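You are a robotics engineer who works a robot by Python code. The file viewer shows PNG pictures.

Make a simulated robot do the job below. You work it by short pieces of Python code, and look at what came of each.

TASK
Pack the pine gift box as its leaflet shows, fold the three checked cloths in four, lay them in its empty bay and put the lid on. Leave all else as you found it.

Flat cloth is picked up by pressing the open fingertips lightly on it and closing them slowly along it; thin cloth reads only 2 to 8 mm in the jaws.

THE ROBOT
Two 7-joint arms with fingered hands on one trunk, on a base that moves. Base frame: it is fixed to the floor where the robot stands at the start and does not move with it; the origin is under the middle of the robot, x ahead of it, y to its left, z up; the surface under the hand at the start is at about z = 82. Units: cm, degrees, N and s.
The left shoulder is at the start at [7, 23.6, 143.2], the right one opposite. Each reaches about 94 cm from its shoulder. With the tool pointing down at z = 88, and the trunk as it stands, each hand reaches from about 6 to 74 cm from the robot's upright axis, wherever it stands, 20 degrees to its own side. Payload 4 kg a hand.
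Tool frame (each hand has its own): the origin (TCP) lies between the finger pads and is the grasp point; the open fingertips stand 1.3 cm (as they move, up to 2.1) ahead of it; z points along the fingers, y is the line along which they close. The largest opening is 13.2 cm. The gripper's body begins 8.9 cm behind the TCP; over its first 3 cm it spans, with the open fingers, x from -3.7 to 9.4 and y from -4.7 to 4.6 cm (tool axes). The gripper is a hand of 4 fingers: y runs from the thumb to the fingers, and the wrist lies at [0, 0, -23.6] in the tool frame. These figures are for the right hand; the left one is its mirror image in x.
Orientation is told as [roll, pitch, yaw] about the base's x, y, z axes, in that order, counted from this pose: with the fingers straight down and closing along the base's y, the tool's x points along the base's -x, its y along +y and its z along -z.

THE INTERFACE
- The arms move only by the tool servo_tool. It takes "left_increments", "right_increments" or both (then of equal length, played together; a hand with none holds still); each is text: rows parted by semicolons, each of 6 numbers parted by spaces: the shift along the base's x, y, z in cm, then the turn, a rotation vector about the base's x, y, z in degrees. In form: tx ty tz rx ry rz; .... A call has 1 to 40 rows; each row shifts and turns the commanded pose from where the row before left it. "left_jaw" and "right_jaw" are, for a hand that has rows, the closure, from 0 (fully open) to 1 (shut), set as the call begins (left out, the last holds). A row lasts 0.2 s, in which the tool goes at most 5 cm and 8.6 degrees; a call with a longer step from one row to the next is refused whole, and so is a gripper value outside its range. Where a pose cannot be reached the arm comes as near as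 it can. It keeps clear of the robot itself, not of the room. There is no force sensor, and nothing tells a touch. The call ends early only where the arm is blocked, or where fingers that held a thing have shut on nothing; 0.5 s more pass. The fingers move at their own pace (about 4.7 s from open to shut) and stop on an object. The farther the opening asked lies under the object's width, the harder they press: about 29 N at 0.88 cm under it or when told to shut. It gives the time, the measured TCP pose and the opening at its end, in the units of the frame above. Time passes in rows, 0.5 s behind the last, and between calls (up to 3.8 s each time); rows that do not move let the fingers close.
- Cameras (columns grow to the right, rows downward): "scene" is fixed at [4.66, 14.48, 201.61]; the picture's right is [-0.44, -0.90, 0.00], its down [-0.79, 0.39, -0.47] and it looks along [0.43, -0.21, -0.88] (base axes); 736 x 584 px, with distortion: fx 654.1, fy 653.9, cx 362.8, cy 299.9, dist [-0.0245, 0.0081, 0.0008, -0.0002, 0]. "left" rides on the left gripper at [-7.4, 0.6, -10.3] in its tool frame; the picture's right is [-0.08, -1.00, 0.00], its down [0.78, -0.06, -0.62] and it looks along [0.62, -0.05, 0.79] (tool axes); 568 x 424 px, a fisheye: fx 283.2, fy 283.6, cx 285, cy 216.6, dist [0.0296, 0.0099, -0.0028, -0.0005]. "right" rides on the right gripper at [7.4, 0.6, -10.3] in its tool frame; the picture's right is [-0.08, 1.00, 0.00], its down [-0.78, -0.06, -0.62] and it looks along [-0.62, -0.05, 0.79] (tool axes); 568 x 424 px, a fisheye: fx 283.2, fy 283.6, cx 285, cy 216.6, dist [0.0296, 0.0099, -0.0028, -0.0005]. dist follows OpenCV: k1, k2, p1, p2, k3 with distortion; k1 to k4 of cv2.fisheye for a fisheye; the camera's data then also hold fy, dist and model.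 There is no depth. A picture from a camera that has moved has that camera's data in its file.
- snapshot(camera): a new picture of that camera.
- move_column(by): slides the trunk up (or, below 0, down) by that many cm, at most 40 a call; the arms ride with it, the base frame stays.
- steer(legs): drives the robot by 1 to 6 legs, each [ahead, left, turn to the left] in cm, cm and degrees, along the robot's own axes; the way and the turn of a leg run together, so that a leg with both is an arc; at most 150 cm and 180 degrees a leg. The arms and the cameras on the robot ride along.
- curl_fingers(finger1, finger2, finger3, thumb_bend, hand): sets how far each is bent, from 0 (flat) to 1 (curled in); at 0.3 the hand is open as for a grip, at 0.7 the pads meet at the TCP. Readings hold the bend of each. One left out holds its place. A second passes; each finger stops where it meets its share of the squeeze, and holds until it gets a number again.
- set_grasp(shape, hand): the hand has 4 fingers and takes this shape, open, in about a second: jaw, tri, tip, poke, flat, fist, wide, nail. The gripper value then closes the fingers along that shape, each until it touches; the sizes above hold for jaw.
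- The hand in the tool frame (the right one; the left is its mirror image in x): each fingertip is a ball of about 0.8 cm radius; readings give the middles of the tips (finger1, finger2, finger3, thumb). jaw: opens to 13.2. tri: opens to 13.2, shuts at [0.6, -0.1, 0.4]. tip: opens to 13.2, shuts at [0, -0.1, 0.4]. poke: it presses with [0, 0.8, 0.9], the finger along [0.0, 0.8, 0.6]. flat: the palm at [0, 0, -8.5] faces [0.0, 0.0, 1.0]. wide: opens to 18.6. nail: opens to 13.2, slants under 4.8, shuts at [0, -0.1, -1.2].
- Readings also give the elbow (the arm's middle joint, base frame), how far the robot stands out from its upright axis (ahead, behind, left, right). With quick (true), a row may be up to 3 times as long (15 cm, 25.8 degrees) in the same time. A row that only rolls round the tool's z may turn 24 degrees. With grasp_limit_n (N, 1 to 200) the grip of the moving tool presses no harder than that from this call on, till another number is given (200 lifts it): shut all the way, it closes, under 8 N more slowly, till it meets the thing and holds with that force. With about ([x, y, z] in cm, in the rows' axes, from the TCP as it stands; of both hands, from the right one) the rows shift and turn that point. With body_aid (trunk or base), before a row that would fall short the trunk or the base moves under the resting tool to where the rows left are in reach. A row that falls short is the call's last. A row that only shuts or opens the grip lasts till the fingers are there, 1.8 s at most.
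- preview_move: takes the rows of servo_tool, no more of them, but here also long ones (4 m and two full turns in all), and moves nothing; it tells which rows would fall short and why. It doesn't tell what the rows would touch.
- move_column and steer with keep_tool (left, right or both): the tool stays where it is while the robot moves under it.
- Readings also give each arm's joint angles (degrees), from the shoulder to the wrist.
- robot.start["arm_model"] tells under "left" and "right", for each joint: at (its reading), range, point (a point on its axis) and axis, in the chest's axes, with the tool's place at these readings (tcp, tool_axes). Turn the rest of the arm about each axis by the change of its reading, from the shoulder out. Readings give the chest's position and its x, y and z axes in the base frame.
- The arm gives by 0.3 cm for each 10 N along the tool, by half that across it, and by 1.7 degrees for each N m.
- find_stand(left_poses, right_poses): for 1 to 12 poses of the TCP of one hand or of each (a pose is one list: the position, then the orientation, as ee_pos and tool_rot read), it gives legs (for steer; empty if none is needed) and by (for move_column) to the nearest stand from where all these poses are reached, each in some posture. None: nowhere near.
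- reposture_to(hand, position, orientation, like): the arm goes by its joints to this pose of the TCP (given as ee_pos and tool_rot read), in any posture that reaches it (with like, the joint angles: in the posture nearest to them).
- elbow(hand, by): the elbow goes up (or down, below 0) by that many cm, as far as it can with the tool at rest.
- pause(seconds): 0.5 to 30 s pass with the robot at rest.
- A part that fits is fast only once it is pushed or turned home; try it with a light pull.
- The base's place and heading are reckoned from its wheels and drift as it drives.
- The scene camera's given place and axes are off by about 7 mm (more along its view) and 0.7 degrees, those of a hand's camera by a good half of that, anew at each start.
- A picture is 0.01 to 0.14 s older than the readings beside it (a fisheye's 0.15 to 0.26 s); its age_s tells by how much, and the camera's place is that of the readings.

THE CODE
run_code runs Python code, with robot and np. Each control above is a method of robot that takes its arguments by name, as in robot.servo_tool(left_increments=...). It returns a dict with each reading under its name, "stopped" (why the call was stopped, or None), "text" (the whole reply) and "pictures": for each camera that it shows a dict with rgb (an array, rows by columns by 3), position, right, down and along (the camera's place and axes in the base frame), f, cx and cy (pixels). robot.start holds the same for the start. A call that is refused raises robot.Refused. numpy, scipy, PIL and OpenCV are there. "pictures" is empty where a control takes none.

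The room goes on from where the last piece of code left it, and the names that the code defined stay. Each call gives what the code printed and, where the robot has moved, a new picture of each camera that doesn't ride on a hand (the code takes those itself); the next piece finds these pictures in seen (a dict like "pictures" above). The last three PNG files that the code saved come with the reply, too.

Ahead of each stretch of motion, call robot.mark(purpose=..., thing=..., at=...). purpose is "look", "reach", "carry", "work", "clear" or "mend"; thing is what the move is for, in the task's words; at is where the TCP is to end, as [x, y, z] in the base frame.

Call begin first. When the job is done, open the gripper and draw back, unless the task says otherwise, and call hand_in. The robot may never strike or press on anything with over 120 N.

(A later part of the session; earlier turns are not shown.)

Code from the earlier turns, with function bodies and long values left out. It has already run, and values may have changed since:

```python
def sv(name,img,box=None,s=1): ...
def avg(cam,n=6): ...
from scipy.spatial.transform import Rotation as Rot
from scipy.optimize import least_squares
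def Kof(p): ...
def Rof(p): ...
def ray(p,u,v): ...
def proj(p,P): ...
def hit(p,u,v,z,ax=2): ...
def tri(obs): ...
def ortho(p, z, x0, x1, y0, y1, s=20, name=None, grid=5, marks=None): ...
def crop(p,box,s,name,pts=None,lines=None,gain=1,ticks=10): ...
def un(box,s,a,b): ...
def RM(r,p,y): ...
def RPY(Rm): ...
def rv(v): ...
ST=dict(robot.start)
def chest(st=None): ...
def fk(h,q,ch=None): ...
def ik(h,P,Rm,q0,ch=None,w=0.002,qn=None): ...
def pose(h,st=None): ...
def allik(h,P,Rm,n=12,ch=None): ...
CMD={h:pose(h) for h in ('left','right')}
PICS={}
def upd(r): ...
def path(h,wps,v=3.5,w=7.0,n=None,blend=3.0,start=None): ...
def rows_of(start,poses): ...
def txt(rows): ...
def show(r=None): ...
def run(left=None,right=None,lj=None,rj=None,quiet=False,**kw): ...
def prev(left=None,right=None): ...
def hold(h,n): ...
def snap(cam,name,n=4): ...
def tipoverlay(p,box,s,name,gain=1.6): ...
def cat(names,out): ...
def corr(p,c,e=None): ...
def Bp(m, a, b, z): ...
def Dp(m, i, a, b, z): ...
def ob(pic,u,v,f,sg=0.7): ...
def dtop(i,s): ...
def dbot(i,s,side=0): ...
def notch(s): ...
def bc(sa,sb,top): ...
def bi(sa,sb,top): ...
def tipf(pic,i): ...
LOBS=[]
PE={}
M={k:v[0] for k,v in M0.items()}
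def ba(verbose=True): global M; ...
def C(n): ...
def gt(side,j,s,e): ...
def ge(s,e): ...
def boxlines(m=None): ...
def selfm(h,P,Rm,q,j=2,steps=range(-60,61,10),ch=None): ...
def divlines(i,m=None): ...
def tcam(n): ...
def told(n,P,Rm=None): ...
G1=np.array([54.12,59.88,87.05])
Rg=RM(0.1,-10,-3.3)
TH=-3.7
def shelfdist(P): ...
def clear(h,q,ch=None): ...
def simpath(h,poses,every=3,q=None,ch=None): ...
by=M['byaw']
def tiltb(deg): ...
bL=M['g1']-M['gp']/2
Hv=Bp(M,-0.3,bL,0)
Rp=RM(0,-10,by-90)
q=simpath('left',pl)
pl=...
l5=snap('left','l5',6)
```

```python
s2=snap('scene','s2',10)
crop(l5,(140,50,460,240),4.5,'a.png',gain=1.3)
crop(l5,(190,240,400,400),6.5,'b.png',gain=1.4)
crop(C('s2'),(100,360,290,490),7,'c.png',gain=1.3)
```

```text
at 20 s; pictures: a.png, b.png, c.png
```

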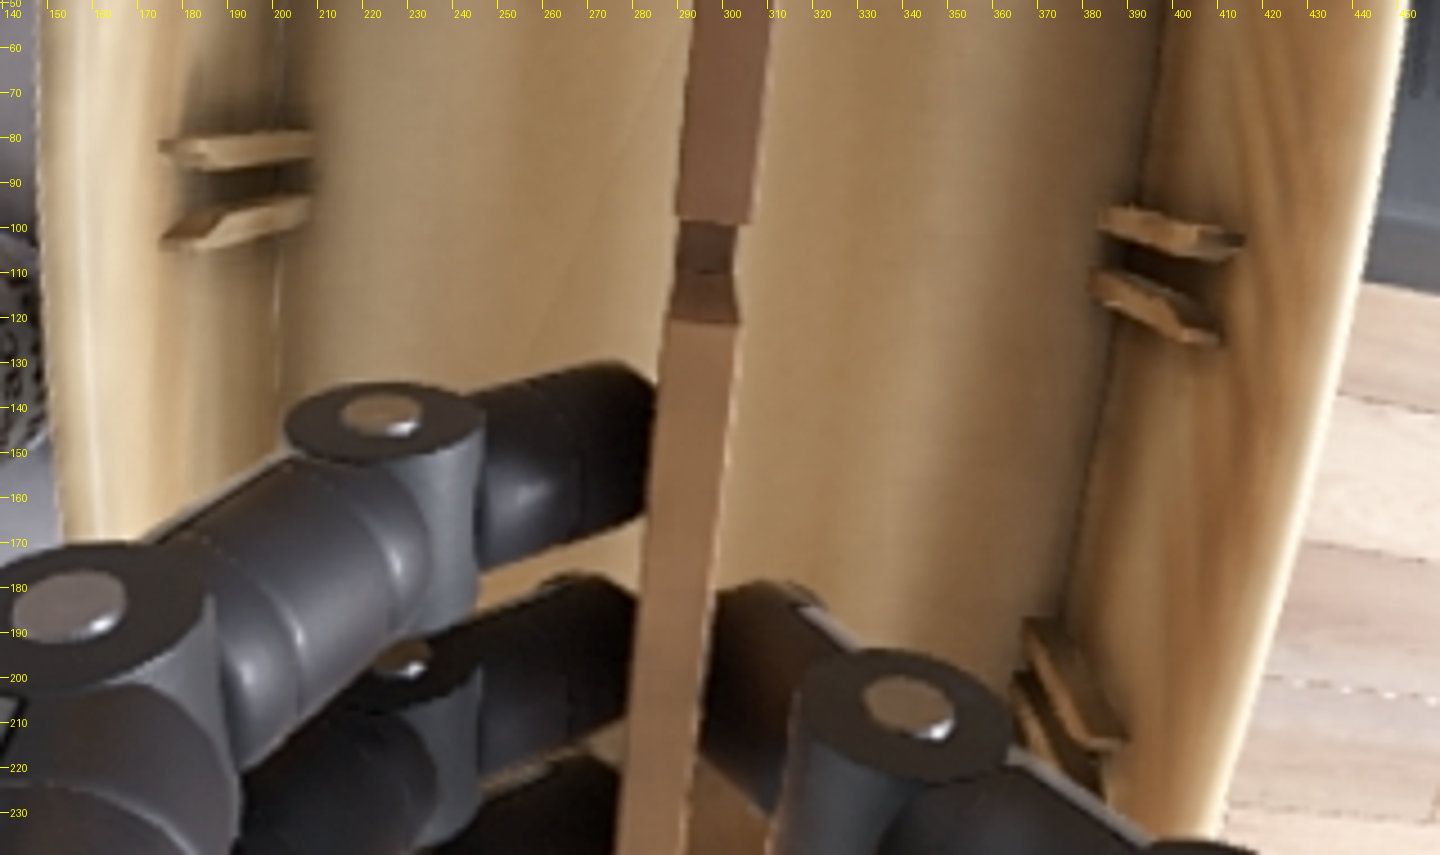

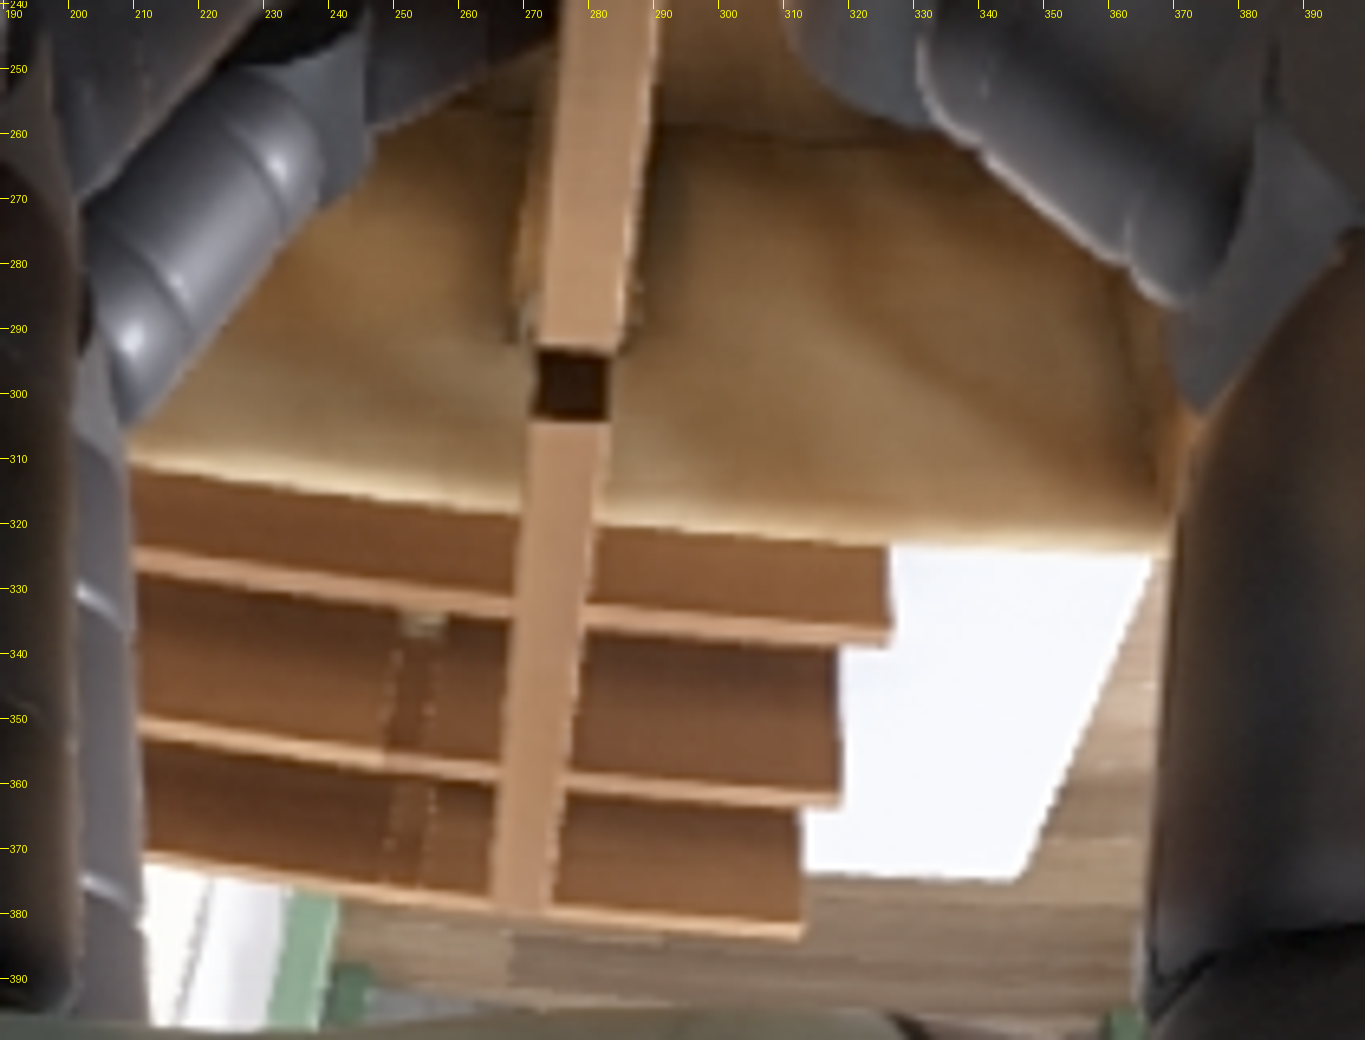

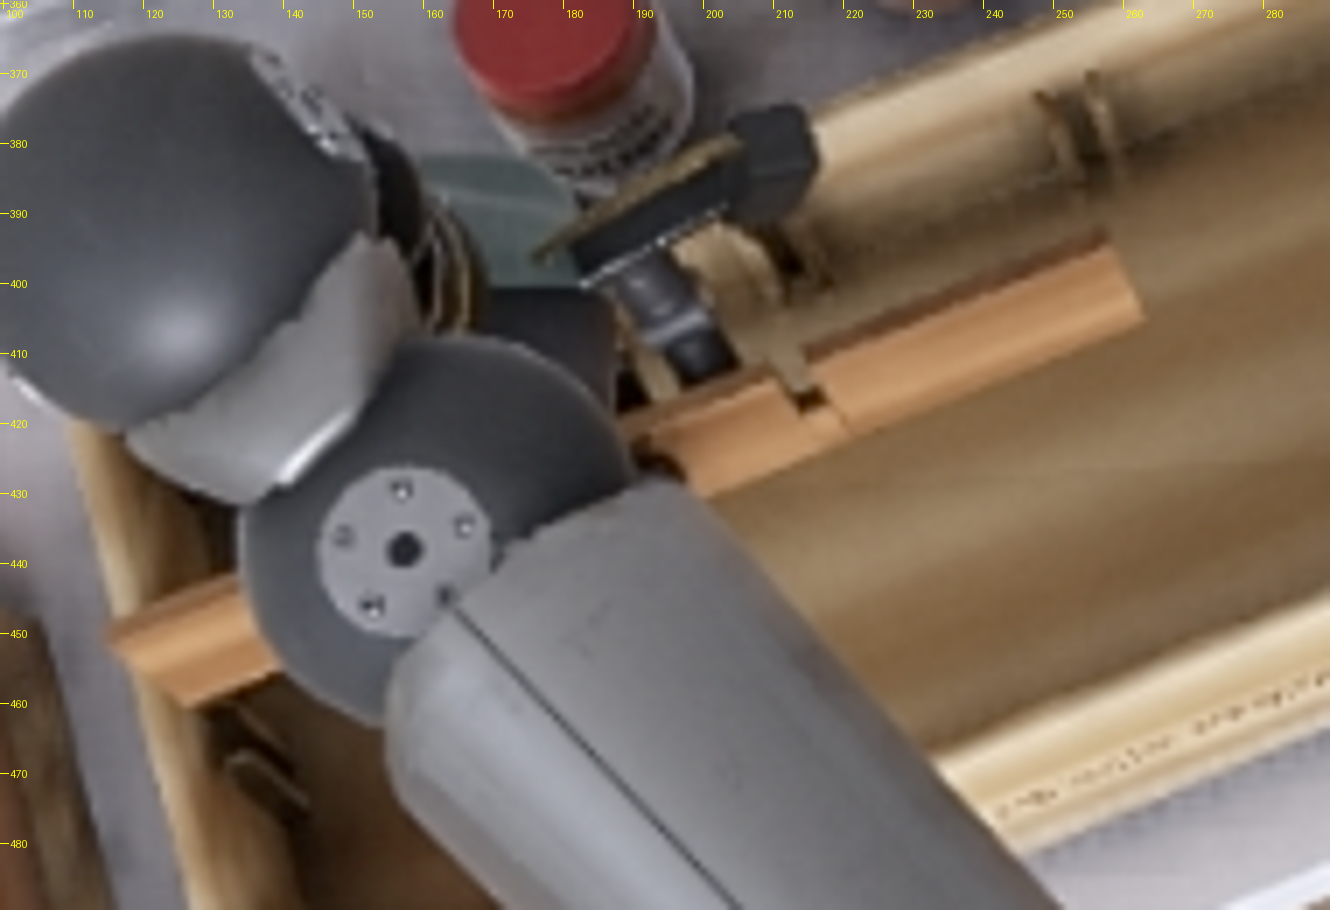

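```python
def lob(pic,pts,f,sg=0.8):
    for u,v in pts: LOBS.append((pic,u,v,f,sg))
def e2(f,g): return lambda m:(f(m),g(m))
LEFT_TOP=e2(bc(1,1,1),bc(-1,1,1)); NEAR_TOP=e2(bc(-1,1,1),bc(-1,-1,1)); FAR_TOP=e2(bc(1,1,1),bc(1,-1,1))
LEFT_FL=e2(bi(1,1,0),bi(-1,1,0)); NEAR_FL=e2(bi(-1,1,0),bi(-1,-1,0)); FAR_FL=e2(bi(1,1,0),bi(1,-1,0))
for u,v,f in [(175,82,gt(1,1,-1,0)),(175.5,103.7,gt(1,1,1,0)),(185,104,gt(1,1,1,1)),(415.5,103,gt(-1,1,-1,0)),(410.3,125,gt(-1,1,1,0)),(400.5,124,gt(-1,1,1,1)),(389.5,215,gt(-1,0,-1,0)),
   (268.3,292.5,ge(1,0)),(286,294.5,ge(-1,0)),(326.5,337.7,dtop(4,-1)),(319,362.7,dtop(3,-1)),(313,383,dtop(2,-1)),(346.3,375.3,'Ttl')]: ob('l5',u,v,f,0.9)
lob('l5',[(215,312),(260,318),(300,321.3),(360,324.3)],LEFT_TOP); lob('l5',[(262,256),(300,260),(330,262)],LEFT_FL)
lob('l5',[(201.5,115),(201,130)],FAR_FL); lob('l5',[(393.5,80),(385,135),(378,170)],NEAR_FL)
lob('l5',[(450.5,55),(438,130),(426,180),(412,228)],NEAR_TOP); lob('l5',[(147.3,60),(148.3,110),(152,160)],FAR_TOP)
for u,v,f in [(133,512.2,bc(-1,1,1))]: ob('s2',u,v,f,5)
ba()
def truetool(n):
    P,Rm=PICS[n]['tool']; e=PE[n]; return P+e[:3],rv(e[3:])@Rm
def fitrigid(obs,lobs,P0,Rm0,sp=(.3,.3,.3),sr=(3,3,3)):
    """pose of a rigid part from pixel observations of points in its frame"""
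    def T(x): return P0+Rm0@x[:3],Rm0@rv(x[3:])
    def res(x):
        P,Rm=T(x); o=[]
        for c,u,v,q,sg in obs: o+=list((proj(c,P+Rm@np.array(q))-[u,v])/sg)
        for c,u,v,A,B,sg in lobs:
            nn=np.cross(P+Rm@np.array(A)-c['position'],P+Rm@np.array(B)-c['position']); o.append(ray(c,u,v)@nn/np.linalg.norm(nn)*c['f']/sg)
        return np.r_[o,x[:3]/sp,x[3:]/sr]
    s=least_squares(res,np.zeros(6),loss='soft_l1',f_scale=2); print('fit',s.x,'sd',np.sqrt(np.diag(np.linalg.inv(s.jac.T@s.jac))),'\nres',s.fun[:-6]); return T(s.x)
c5=C('l5'); c2=C('s2'); DH=M['DH']; LL=M['LL']; pt=8.6
tP,tR=truetool('l5'); Rd0=tR@RM(0,-10,0).T; Pd0=tP+Rd0@[0,0,-(DH-1.2)]
nw=0.85
Pd,Rd=fitrigid([(c5,298,98.8,[pt/2+nw/2,0,DH],.7),(c5,295.7,121.2,[pt/2-nw/2,0,DH],.7),(c5,278,293.2,[-pt/2+nw/2,0,DH],.7),(c5,277,304.4,[-pt/2-nw/2,0,DH],.7),(c5,269.8,379.5,[-LL/2,0,DH],.7),
 (c2,257.7,393.8,[LL/2,0,DH],.8),(c2,263.3,405.3,[LL/2,-.3,0],.8),(c2,114.2,450.3,[-LL/2,0,DH],.8),(c2,126.3,460.8,[-LL/2,-.3,0],.8)],[(c5,306.7,0,[0,0,DH],[9,0,DH],.7)],Pd0,Rd0)
print(Pd,Rot.from_matrix(Rd).as_euler('xyz',degrees=True))
print('target',Bp(M,0,M['g1']-M['gp']/2,M['ft']),M['byaw']-90)
```

```text
zt=82.24(0.13) bx=49.31(0.08) by=17.04(0.08) byaw=-3.36(0.14) BL=44.96(0.12) BW=17.98(0.07) BH=8.79(0.10) wt=0.77(0.03) rx=53.31(0.08) ry=44.79(0.10) ryaw=-3.27(0.16) dz=0.65(0.12) DH=5.44(0.11) DL=16.12(0.06) LL=24.70(0.11) pitch=8.71(0.06) dt=0.57(0.11) y1=15.03(0.10) y2=10.05(0.11) y3=5.01(0.07) x1=-0.02(0.04) x2=-0.02(0.04) x3=0.00(0.03) t1=0.46(0.85) t2=0.76(0.97) t3=0.24(0.69) t4=0.01(0.71) g1=13.41(0.06) gp=8.56(0.04) gd=0.75(0.04) gh=6.27(0.09) gw=1.57(0.04) ft=0.70(0.11)
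{'left': array([-0.15,  0.07,  0.31, -0.55,  0.15, -0.07]), 'right': array([ 0.33,  0.05, -0.48, -0.17, -0.23,  0.19]), 'scene': array([-0.29, -0.31, -0.15,  0.58, -0.13,  1.04])}
{'l0': array([ 0.04,  0.03, -0.03,  0.13,  0.01,  0.27]), 'l1': array([-0.04,  0.15, -0.12,  0.02,  0.11,  0.3 ]), 'r0': array([ 0.06, -0.02, -0.03, -0.03, -0.05, -0.16]), 'l2': array([-0.09,  0.12,  0.08,  0.22,  0.14, -0.52]), 'l3': array([ 0.03, -0.18,  0.05, -0.18, -0.05,  0.05]), 'l5': array([-0.08, -0.26,  0.01, -0.08,  0.29, -0.17])}
big ('s1', 17.9, 574.5) [-0.04 -1.68]
big ('s1', 0.8, 478.5) [1.09 0.02]
big ('s1', 112, 418.5) [1.62 0.45]
rms 0.6314211453636726 sil [-0.39  0.16 -0.01 -1.   -0.52  0.69 -1.67 -0.6  -0.09 -0.12  0.12  0.53 -0.42  0.27  0.24  0.29 -0.68 -0.34 -0.63  0.59  0.17  2.49 -0.56  1.05]
fit [-0.03 -0.09  0.3  -3.02 -0.39 -0.37] sd [0.05 0.1  0.07 1.07 0.37 0.11] 
res [-0.46 -1.39 -0.64  1.82  0.57 -1.13  0.25  0.42 -0.18  0.14  0.19 -0.3  -0.18  0.09  0.12  0.29 -0.55 -0.56 -0.73]
[49.6  25.88 92.37] [  1.33  -0.59 -93.85]
target [49.85 26.15 82.94] -93.35708219637642
at 20 s; pictures: none, as the robot has not moved
```

```python
def inhand(n,Pd,Rd):
    tP,tR=truetool(n); return tR.T@(Pd-tP),tR.T@Rd
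def toolfor(n,IH,Pd,Rd):
    """command that brings the held part to Pd,Rd; the arm's error is taken as in picture n"""
    tR=Rd@IH[1].T; tP=Pd-tR@IH[0]; e=PE[n]; return tP-e[:3],rv(e[3:]).T@tR
IH=inhand('l5',Pd,Rd); print(IH[0],Rot.from_matrix(RM(0,-10,0)@IH[1]).as_euler('xyz',degrees=True))
bL=M['g1']-M['gp']/2; RdT=rv([0,0,M['byaw']-90])
A=toolfor('l5',IH,Bp(M,0,bL-.25,9.4),RdT); B=toolfor('l5',IH,Bp(M,0,bL-.2,M['gh']+.7),RdT); print(A[0],B[0],RPY(B[1]))
pl=path('left',[A,B],v=1.0,blend=2); simpath('left',pl,every=0)
r=run(left=pl)
l6=snap('left','l6',6); s3=snap('scene','s3',10); PE['l6']=PE['l5'].copy()
crop(C('l6'),(90,0,500,400),3.4,'a.png',gain=1.3,lines=boxlines())
crop(C('s3'),(100,360,290,490),7,'c.png',gain=1.3)
```

```text
[ 0.72 -0.09  3.88] [-3.01 -0.4  -0.36]
[49.8  26.11 95.57] [49.8  26.16 93.14] [  3.35  -9.52 -93.38]
worst (np.float64(1.9), 'j6', 2)
left [49.75 26.2  93.18] [3.2, -9.7, -93.5] open 0.22 err [-0.05  0.04  0.04] 0.3 q [8.1, -8.8, 17.5, 101.3, -1.8, -106.6, -17.9] elb [14.82, 19.2, 109.49]
right [48.17 -7.43 98.44] [0.0, -0.3, 0.2] open 13.2 err [-0.03 -0.07 -0.01] 0.1 q [9.9, -6.7, -17.6, 103.6, -7.9, -114.9, -64.5] elb [15.91, -18.6, 109.79]
t 21.8 base [0.31, 0.0, 0.1] chest [0.38, 0.07, 143.19] stopped None
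at 22 s; pictures: scene, a.png, c.png
```

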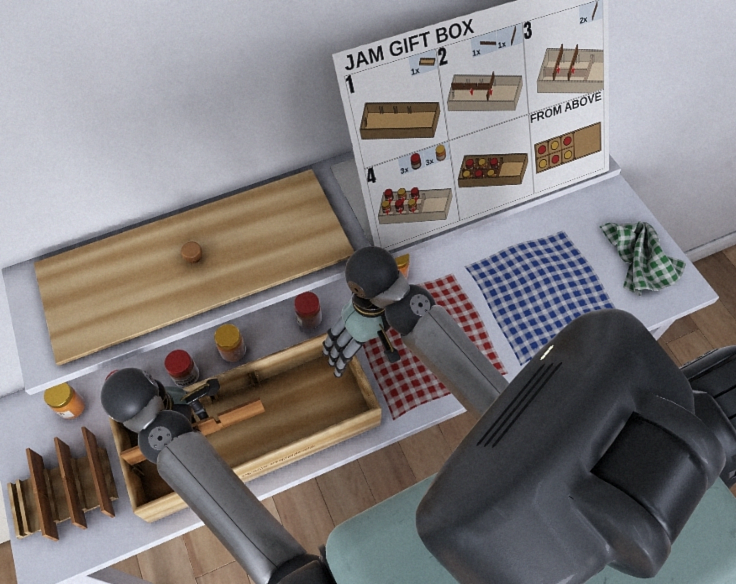

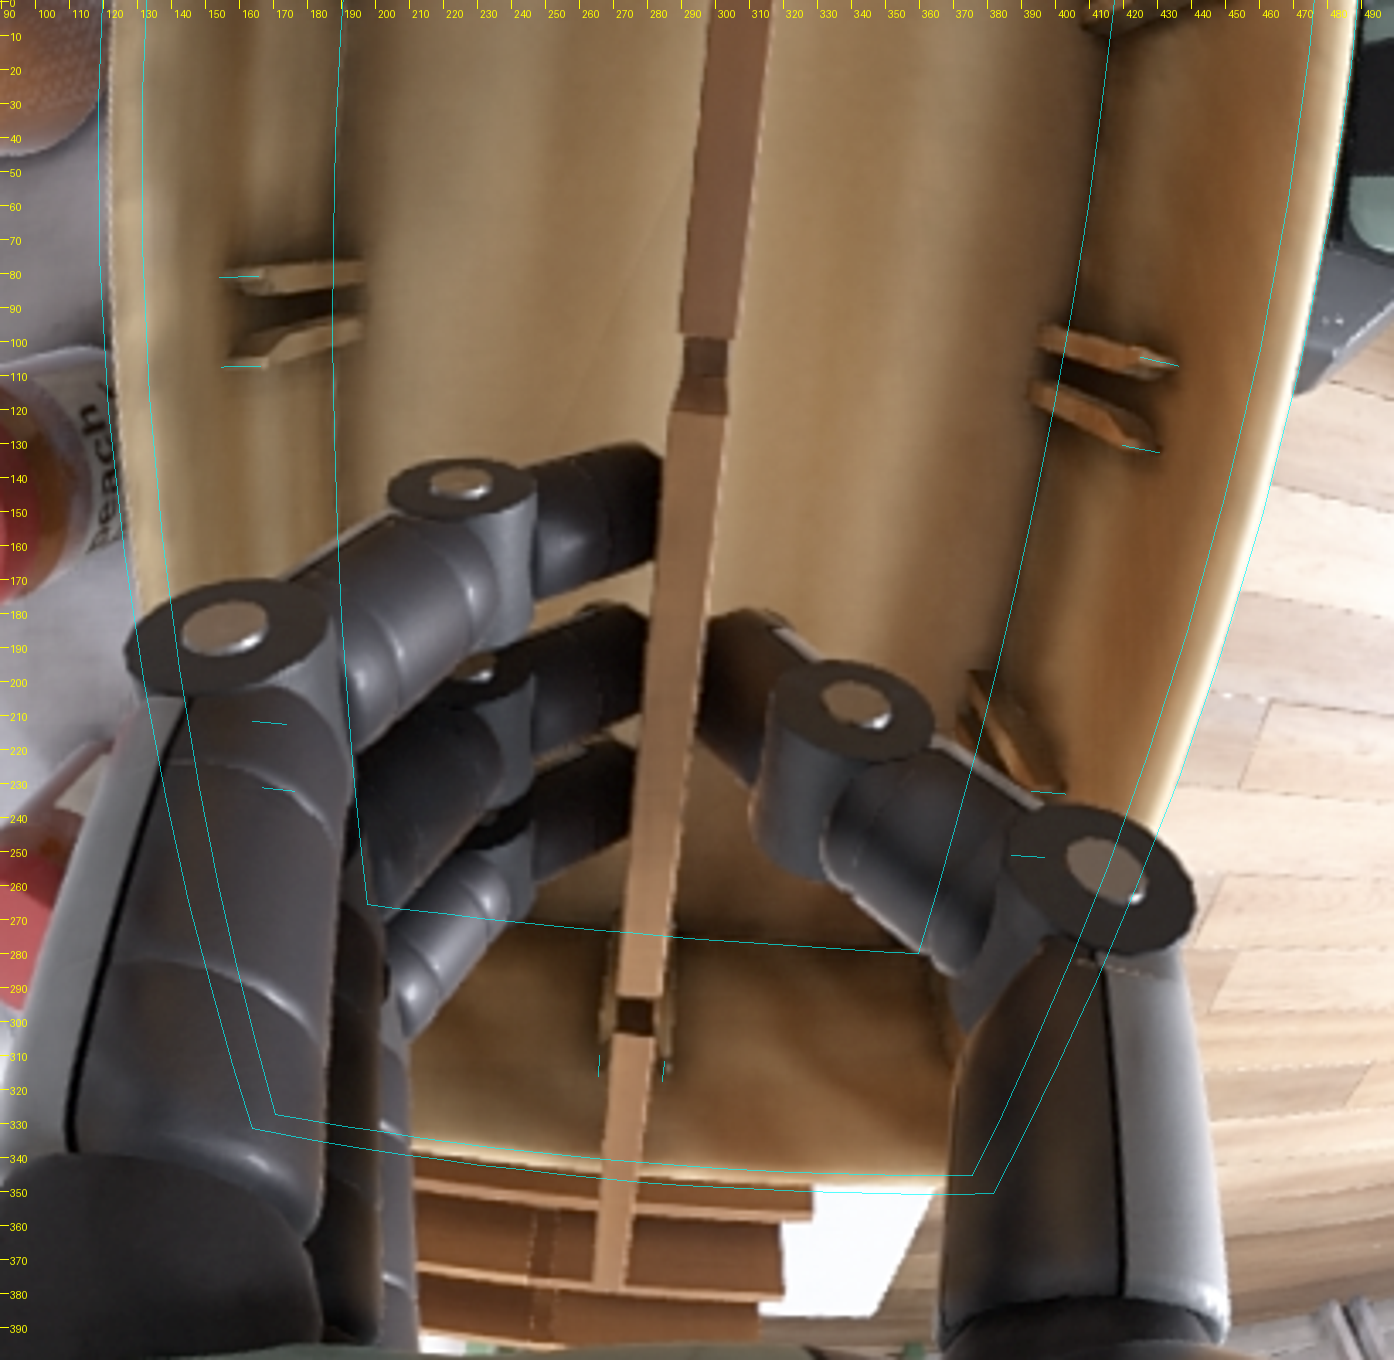

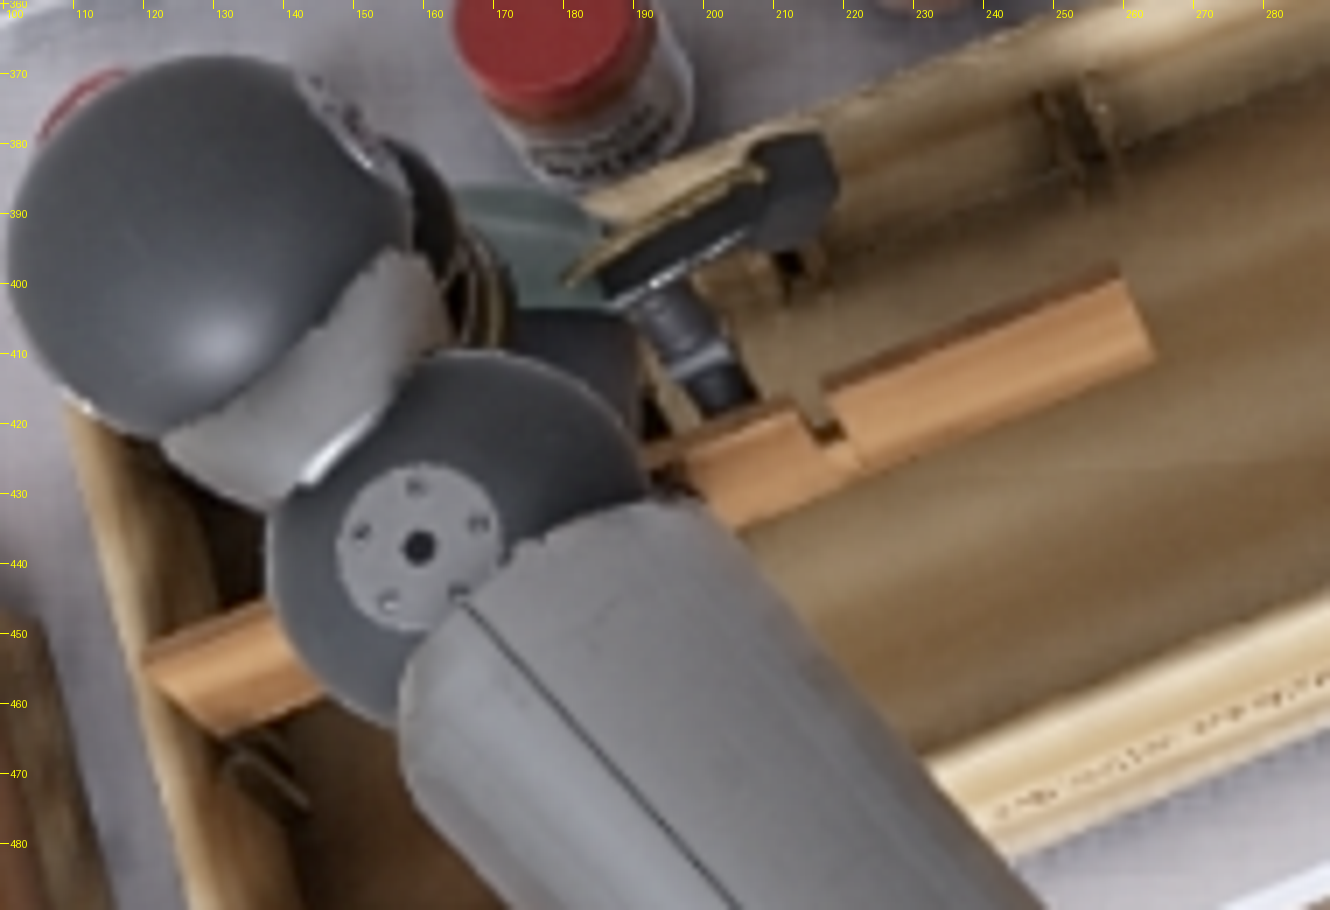

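```python
for u,v,f in [(155.1,81,gt(1,1,-1,0)),(156,106,gt(1,1,1,0)),(167.4,106.6,gt(1,1,1,1)),(435.7,106,gt(-1,1,-1,0)),(430.7,131.3,gt(-1,1,1,0)),(402.7,231.3,gt(-1,0,-1,0)),(266.3,313.6,ge(1,0)),(286.5,314.8,ge(-1,0))]: ob('l6',u,v,f,0.9)
lob('l6',[(221.9,340.7),(339.5,348.3)],LEFT_TOP); lob('l6',[(121.3,29),(122.7,117),(130,173)],FAR_TOP); lob('l6',[(487.4,14),(469,117),(432,240.7)],NEAR_TOP)
ba(False); print(PE['l5'],PE['l6'],{k:round(M[k],2) for k in ('bx','by','byaw','zt','ft','g1','gp')})
def edgeu(p,v,u0,u1):
    """left and right edge of the divider in row v"""
    row=p['rgb'][v-1:v+2].astype(float).mean(0); g=np.linalg.norm(np.diff(row,axis=0),axis=1); out=[]
    for u in (u0,u1):
        a=int(round(u))-3; k=a+np.argmax(g[a:a+6]); w=g[k-1:k+2]; out.append((w*np.arange(k-1,k+2)).sum()/w.sum()+.5)
    return np.array(out)
for v,u0,u1 in ((5,297,315.5),(60,293,310),(135,286,302),(260,274,288),(325,269,280),(372,265,274)): print(v,edgeu(l5,v,u0,u1),edgeu(l6,v,u0,u1))
c6=C('l6'); c3=C('s3'); tP,tR=truetool('l6')
Pd,Rd=fitrigid([(c6,297.2,98.8,[pt/2+nw/2,0,DH],.9),(c6,295,121.2,[pt/2-nw/2,0,DH],.9),(c6,276.7,293,[-pt/2+nw/2,0,DH],.7),(c6,275.8,304.1,[-pt/2-nw/2,0,DH],.7),(c6,268.6,379.2,[-LL/2,0,DH],.7),
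 (c3,259.3,398.5,[LL/2,0,DH],.8),(c3,265,410.4,[LL/2,-.3,0],.8),(c3,119.3,453.8,[-LL/2,0,DH],.8),(c3,130.8,465,[-LL/2,-.3,0],.8)],[(c6,306.8,0,[0,0,DH],[9,0,DH],.7)],tP+tR@IH[0],tR@IH[1])
IH=inhand('l6',Pd,Rd)
print(Pd,Rot.from_matrix(Rd).as_euler('xyz',degrees=True),'target',Bp(M,0,M['g1']-M['gp']/2,M['ft']))
```

```text
[-0.07 -0.21 -0.01 -0.09  0.27 -0.11] [-0.03 -0.17  0.11  0.01  0.12 -0.19] {'bx': np.float64(49.33), 'by': np.float64(17.07), 'byaw': np.float64(-3.33), 'zt': np.float64(82.23), 'ft': np.float64(0.71), 'g1': np.float64(13.42), 'gp': np.float64(8.56)}
5 [298.19 316.31] [298.17 316.1 ]
60 [292.65 310.54] [292.39 310.08]
135 [284.45 301.86] [284.22 301.47]
260 [274.75 289.48] [274.13 288.33]
325 [268.95 280.56] [268.51 279.48]
372 [265.21 275.3 ] [264.34 274.15]
fit [ 0.03 -0.1   0.07 -1.54 -0.39 -0.32] sd [0.05 0.1  0.07 1.11 0.37 0.12] 
res [-0.15 -1.51 -0.51  1.19  0.73 -0.85  0.23  0.75 -0.29 -0.32 -0.46 -0.5  -0.63  0.46 -0.49 -0.14 -0.65 -0.54 -0.23]
[49.73 26.06 89.42] [ -1.52  -0.48 -93.84] target [49.86 26.19 82.94]
at 22 s; pictures: none, as the robot has not moved
```

```python
bL=M['g1']-M['gp']/2; RdT=rv([0,0,M['byaw']-90])@rv([-.7,0,0])
A=toolfor('l6',IH,Bp(M,0,bL-.1,M['gh']-.8),RdT); B=toolfor('l6',IH,Bp(M,0,bL,M['ft']+.05),RdT); print(A[0],B[0],RPY(B[1]))
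pl=path('left',[A,B],v=0.9,blend=2); simpath('left',pl,every=0)
r=run(left=pl)
l7=snap('left','l7',6); s4=snap('scene','s4',10); PE['l7']=PE['l6'].copy()
crop(C('l7'),(40,0,568,400),2.7,'a.png',gain=1.3,lines=boxlines(),ticks=20)
crop(C('s4'),(100,360,290,490),7,'c.png',gain=1.3)
```

```text
[49.81 26.21 91.45] [49.82 26.31 86.75] [  4.03  -9.22 -93.12]
worst (np.float64(2.0), 'j6', 0)
left [49.76 26.39 87.01] [4.1, -9.1, -93.3] open 0.24 err [-0.06  0.08  0.26] 0.2 q [6.4, -8.7, 18.6, 93.3, -2.2, -96.1, -18.7] elb [13.8, 19.3, 109.31]
right [48.12 -7.45 98.46] [0.1, -0.3, 0.2] open 13.2 err [-0.08 -0.09  0.01] 0.0 q [9.9, -6.7, -17.6, 103.6, -7.9, -114.8, -64.5] elb [15.9, -18.6, 109.9]
t 24.1 base [0.31, 0.0, 0.1] chest [0.28, 0.04, 143.2] stopped None
at 24 s; pictures: scene, a.png, c.png
```

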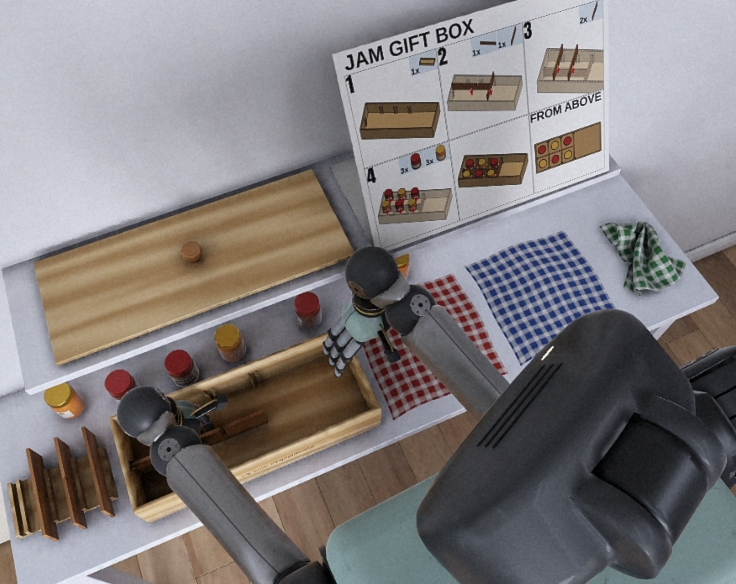

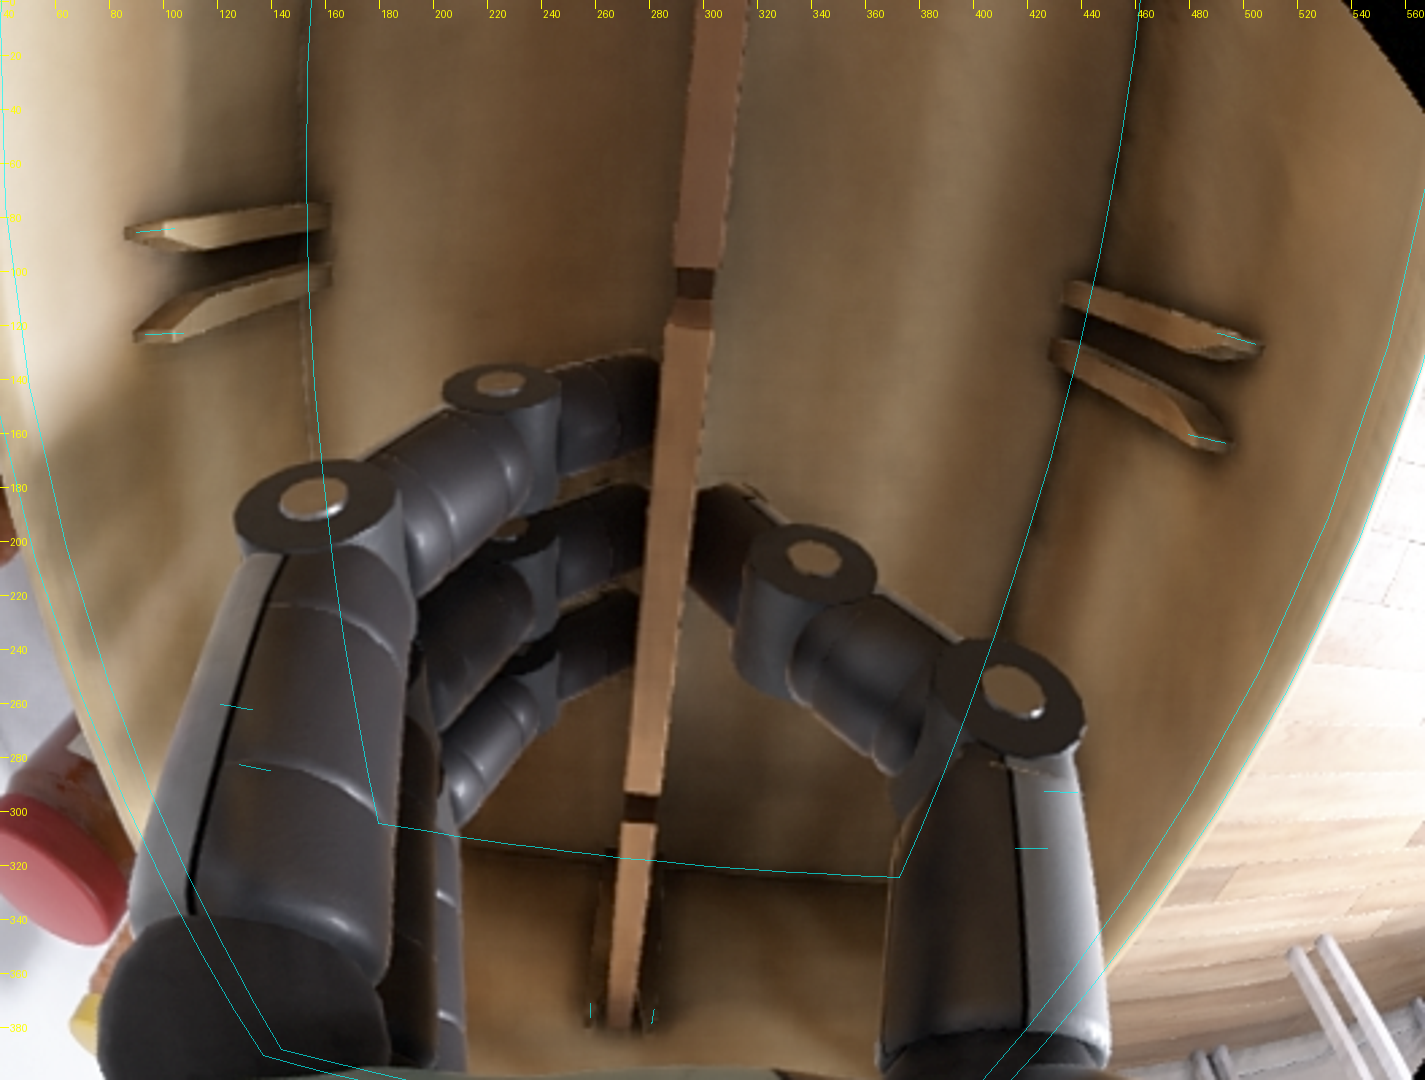

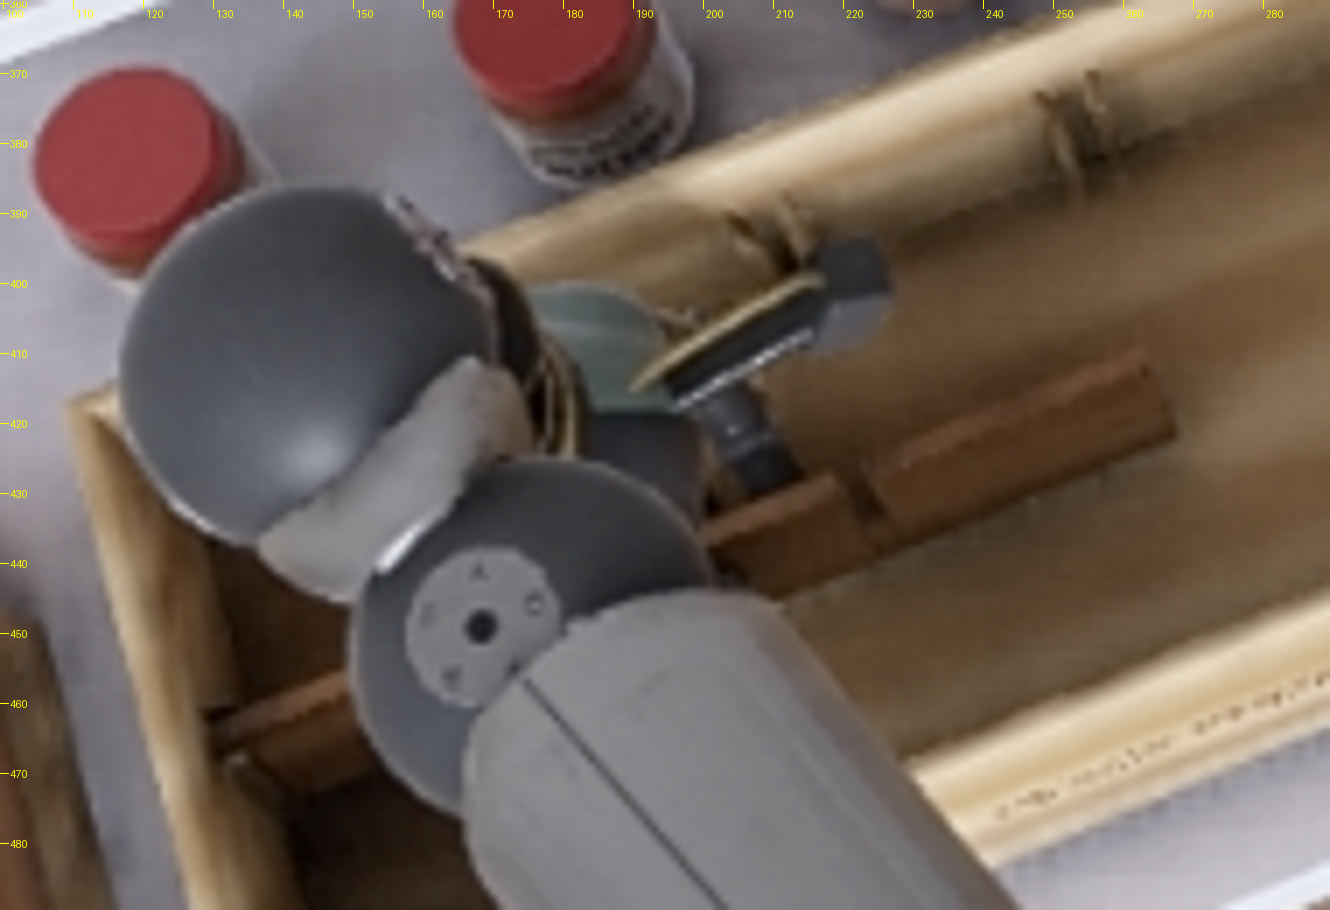

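```python
for u,v,f in [(85.1,85.8,gt(1,1,-1,0)),(99.9,84.7,gt(1,1,-1,1)),(89.1,123.9,gt(1,1,1,0)),(103.9,123.9,gt(1,1,1,1)),(506.9,128.4,gt(-1,1,-1,0)),(494.7,165,gt(-1,1,1,0)),(480.2,161.7,gt(-1,1,1,1)),(257.3,379.5,ge(1,0)),(281.7,381.4,ge(-1,0))]: ob('l7',u,v,f,1.1)
lob('l7',[(151.7,121.7),(155,162.5)],FAR_FL); lob('l7',[(435.8,155),(409.9,236.5)],NEAR_FL)
ba(False); print(PE['l7'],{k:round(float(M[k]),2) for k in ('bx','by','byaw','zt','ft','g1','gp','BW','wt','gd','gh')})
def inbox(P): return rv([0,0,-M['byaw']])@(np.array(P)-[M['bx'],M['by'],M['zt']])
c7=C('l7'); ztop=M['zt']+M['ft']+DH
for nm,uv in (('n+ outer',(297,99)),('n+ inner',(294.7,121.3)),('n- inner',(276.7,293)),('n- outer',(275.7,304.3)),('left end',(268.8,379.5)),('top',(307,5))): print(nm,inbox(hit(c7,*uv,ztop)))
print('right end',inbox(hit(C('s4'),262.3,409.7,ztop)),inbox(hit(C('s4'),267.7,422,ztop-DH)),'left',inbox(hit(C('s4'),129.5,464,ztop)))
print('guides',M['g1'],M['g1']-M['gp'],M['g1']-2*M['gp'])
```

```text
[-0.06 -0.12 -0.1  -0.04  0.02 -0.16] {'bx': 49.34, 'by': 17.09, 'byaw': -3.31, 'zt': 82.26, 'ft': 0.77, 'g1': 13.42, 'gp': 8.56, 'BW': 17.97, 'wt': 0.76, 'gd': 0.76, 'gh': 6.24}
n+ outer [-0.04  4.53  6.21]
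n+ inner [-0.04  5.3   6.21]
n- inner [ 0.01 13.13  6.21]
n- outer [ 0.01 13.91  6.21]
left end [-0.01 21.64  6.21]
top [-0.07  1.4   6.21]
right end [ 0.24 -3.04  6.21] [-0.33 -3.07  0.77] left [ 0.19 21.65  6.21]
guides 13.4225797963358 4.861848200255238 -3.698883395825323
at 24 s; pictures: none, as the robot has not moved
```

```python
robot.mark(purpose='clear',thing='long divider',at=[49.6,26.3,94])
r=run(left=hold('left',3),lj=0.86,quiet=True); print(ST['left_opening'])
P,Rm=CMD['left']
r=run(left=path('left',[(P+[0,0,2.5],None,1.3),(P+[-.3,0,6.5],None)],v=2.5,blend=2))
l8=snap('left','l8',6); PE['l8']=PE['l6'].copy()
crop(C('l8'),(40,0,568,400),2.7,'a.png',gain=1.3,lines=boxlines(),ticks=20)
```

```text
1.87
left [49.42 26.32 93.24] [4.0, -9.2, -93.3] open 1.87 err [-0.1   0.01 -0.01] 0.2 q [7.0, -8.8, 17.3, 102.7, -1.9, -106.0, -17.6] elb [14.2, 19.09, 109.4]
right [48.18 -7.42 98.42] [0.0, -0.3, 0.2] open 13.2 err [-0.02 -0.06 -0.03] 0.1 q [9.9, -6.7, -17.6, 103.6, -7.9, -114.9, -64.5] elb [15.9, -18.6, 109.9]
t 27.3 base [0.31, 0.0, 0.1] chest [0.38, 0.04, 143.21] stopped None
at 27 s; pictures: scene, a.png
```

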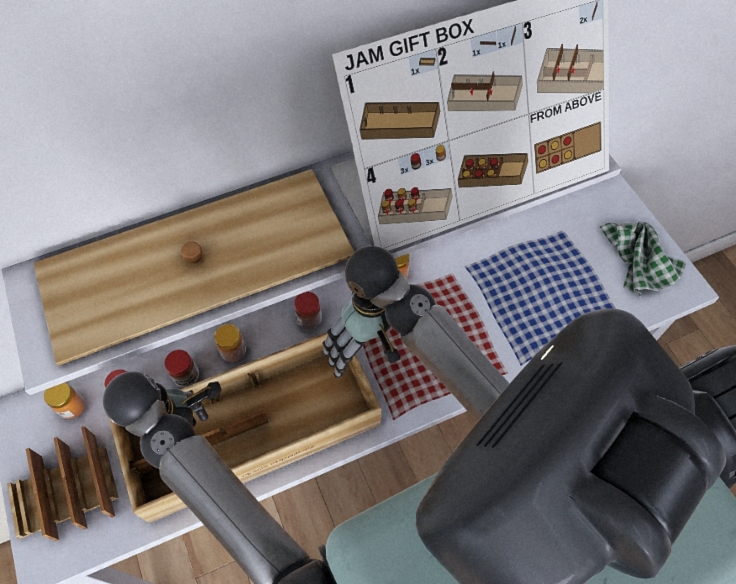

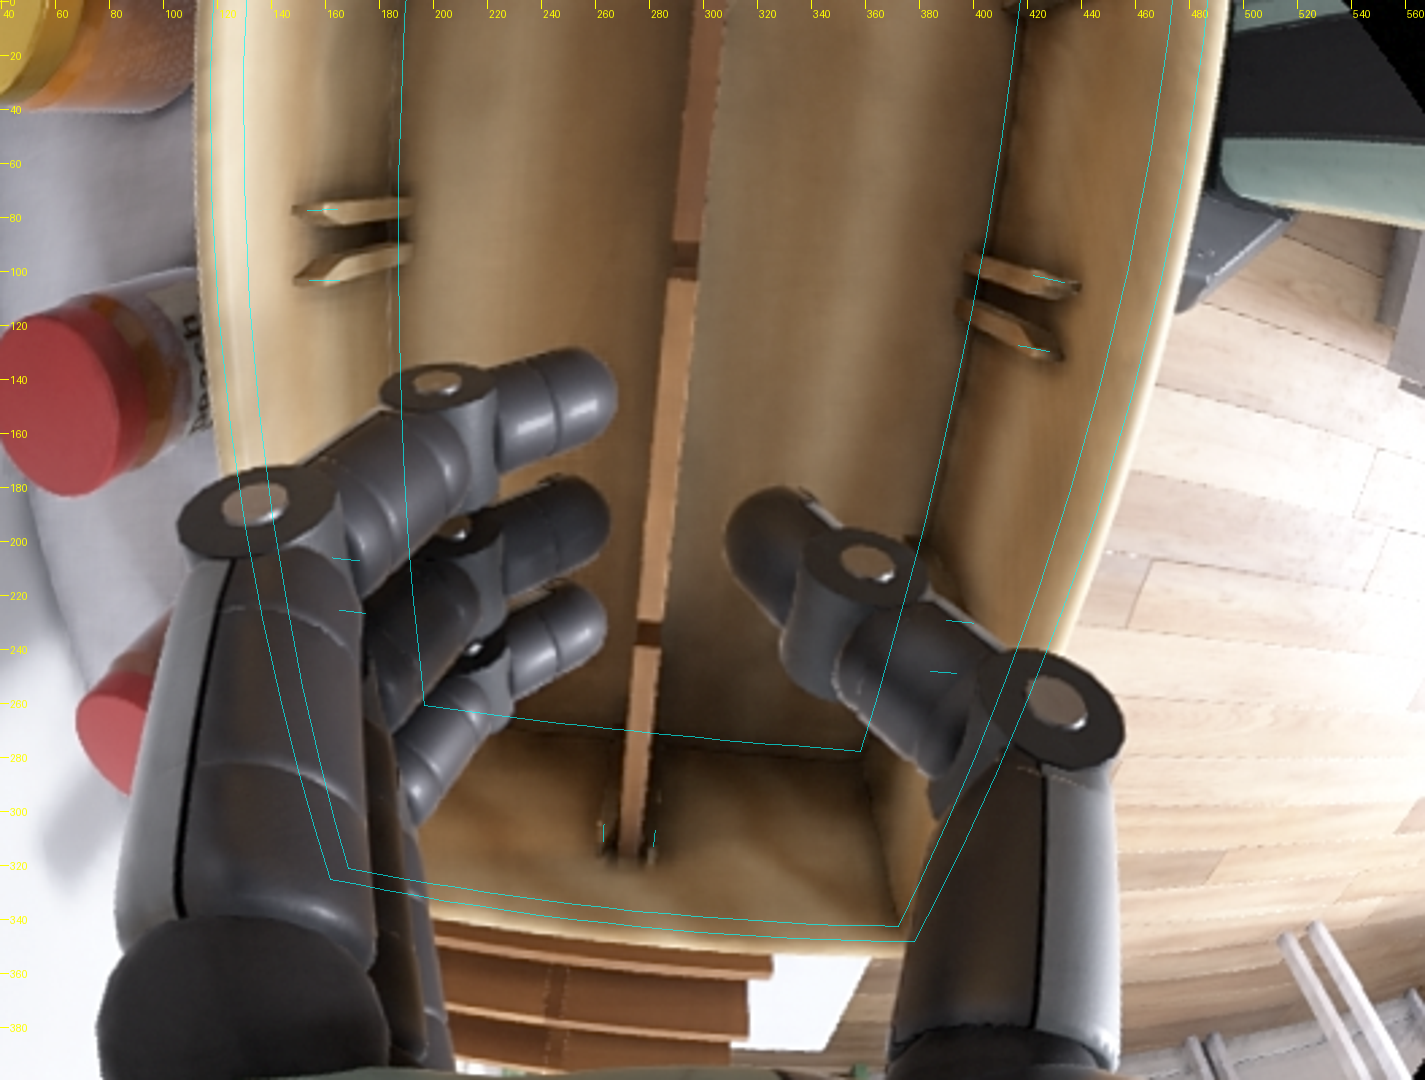

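```python
G4=Dp(M,4,0,0,DH-0.9)+[0,.25,0]; Rg=RM(0,-15,M['ryaw']); print(G4)
pl=path('left',[([50,33,95.5],tiltb(3)@RM(0,-12,-60)),(G4+[-.3,0,7],RM(0,-15,-12)),(G4+[0,0,3.8],Rg,2)],v=3.5,w=7.5); simpath('left',pl,every=0)
robot.mark(purpose='reach',thing='plain end divider',at=list(G4))
r=run(left=pl,lj=0.875)
l9=snap('left','l9',6); PE['l9']=PE['l3'].copy()
crop(C('l9'),(0,0,568,424),2.5,'a.png',gain=1.2,ticks=20,lines=sum([divlines(i) for i in (2,3,4)],[])+boxlines())
```

```text
[53.32 45.08 87.45]
worst (np.float64(2.6), 'j6', 0)
left [53.28 45.14 91.24] [0.1, -14.8, -3.1] open 1.65 err [-0.04  0.06 -0.01] 0.3 q [15.1, -0.7, 29.8, 89.7, 29.8, -89.7, 27.4] elb [18.72, 24.7, 110.42]
right [48.17 -7.38 98.43] [0.0, -0.3, 0.2] open 13.2 err [-0.03 -0.02 -0.02] 0.1 q [9.9, -6.6, -17.6, 103.6, -7.9, -114.9, -64.5] elb [15.92, -18.59, 109.81]
t 30.8 base [0.31, 0.0, 0.1] chest [0.4, 0.1, 143.21] stopped None
at 31 s; pictures: scene, a.png
```

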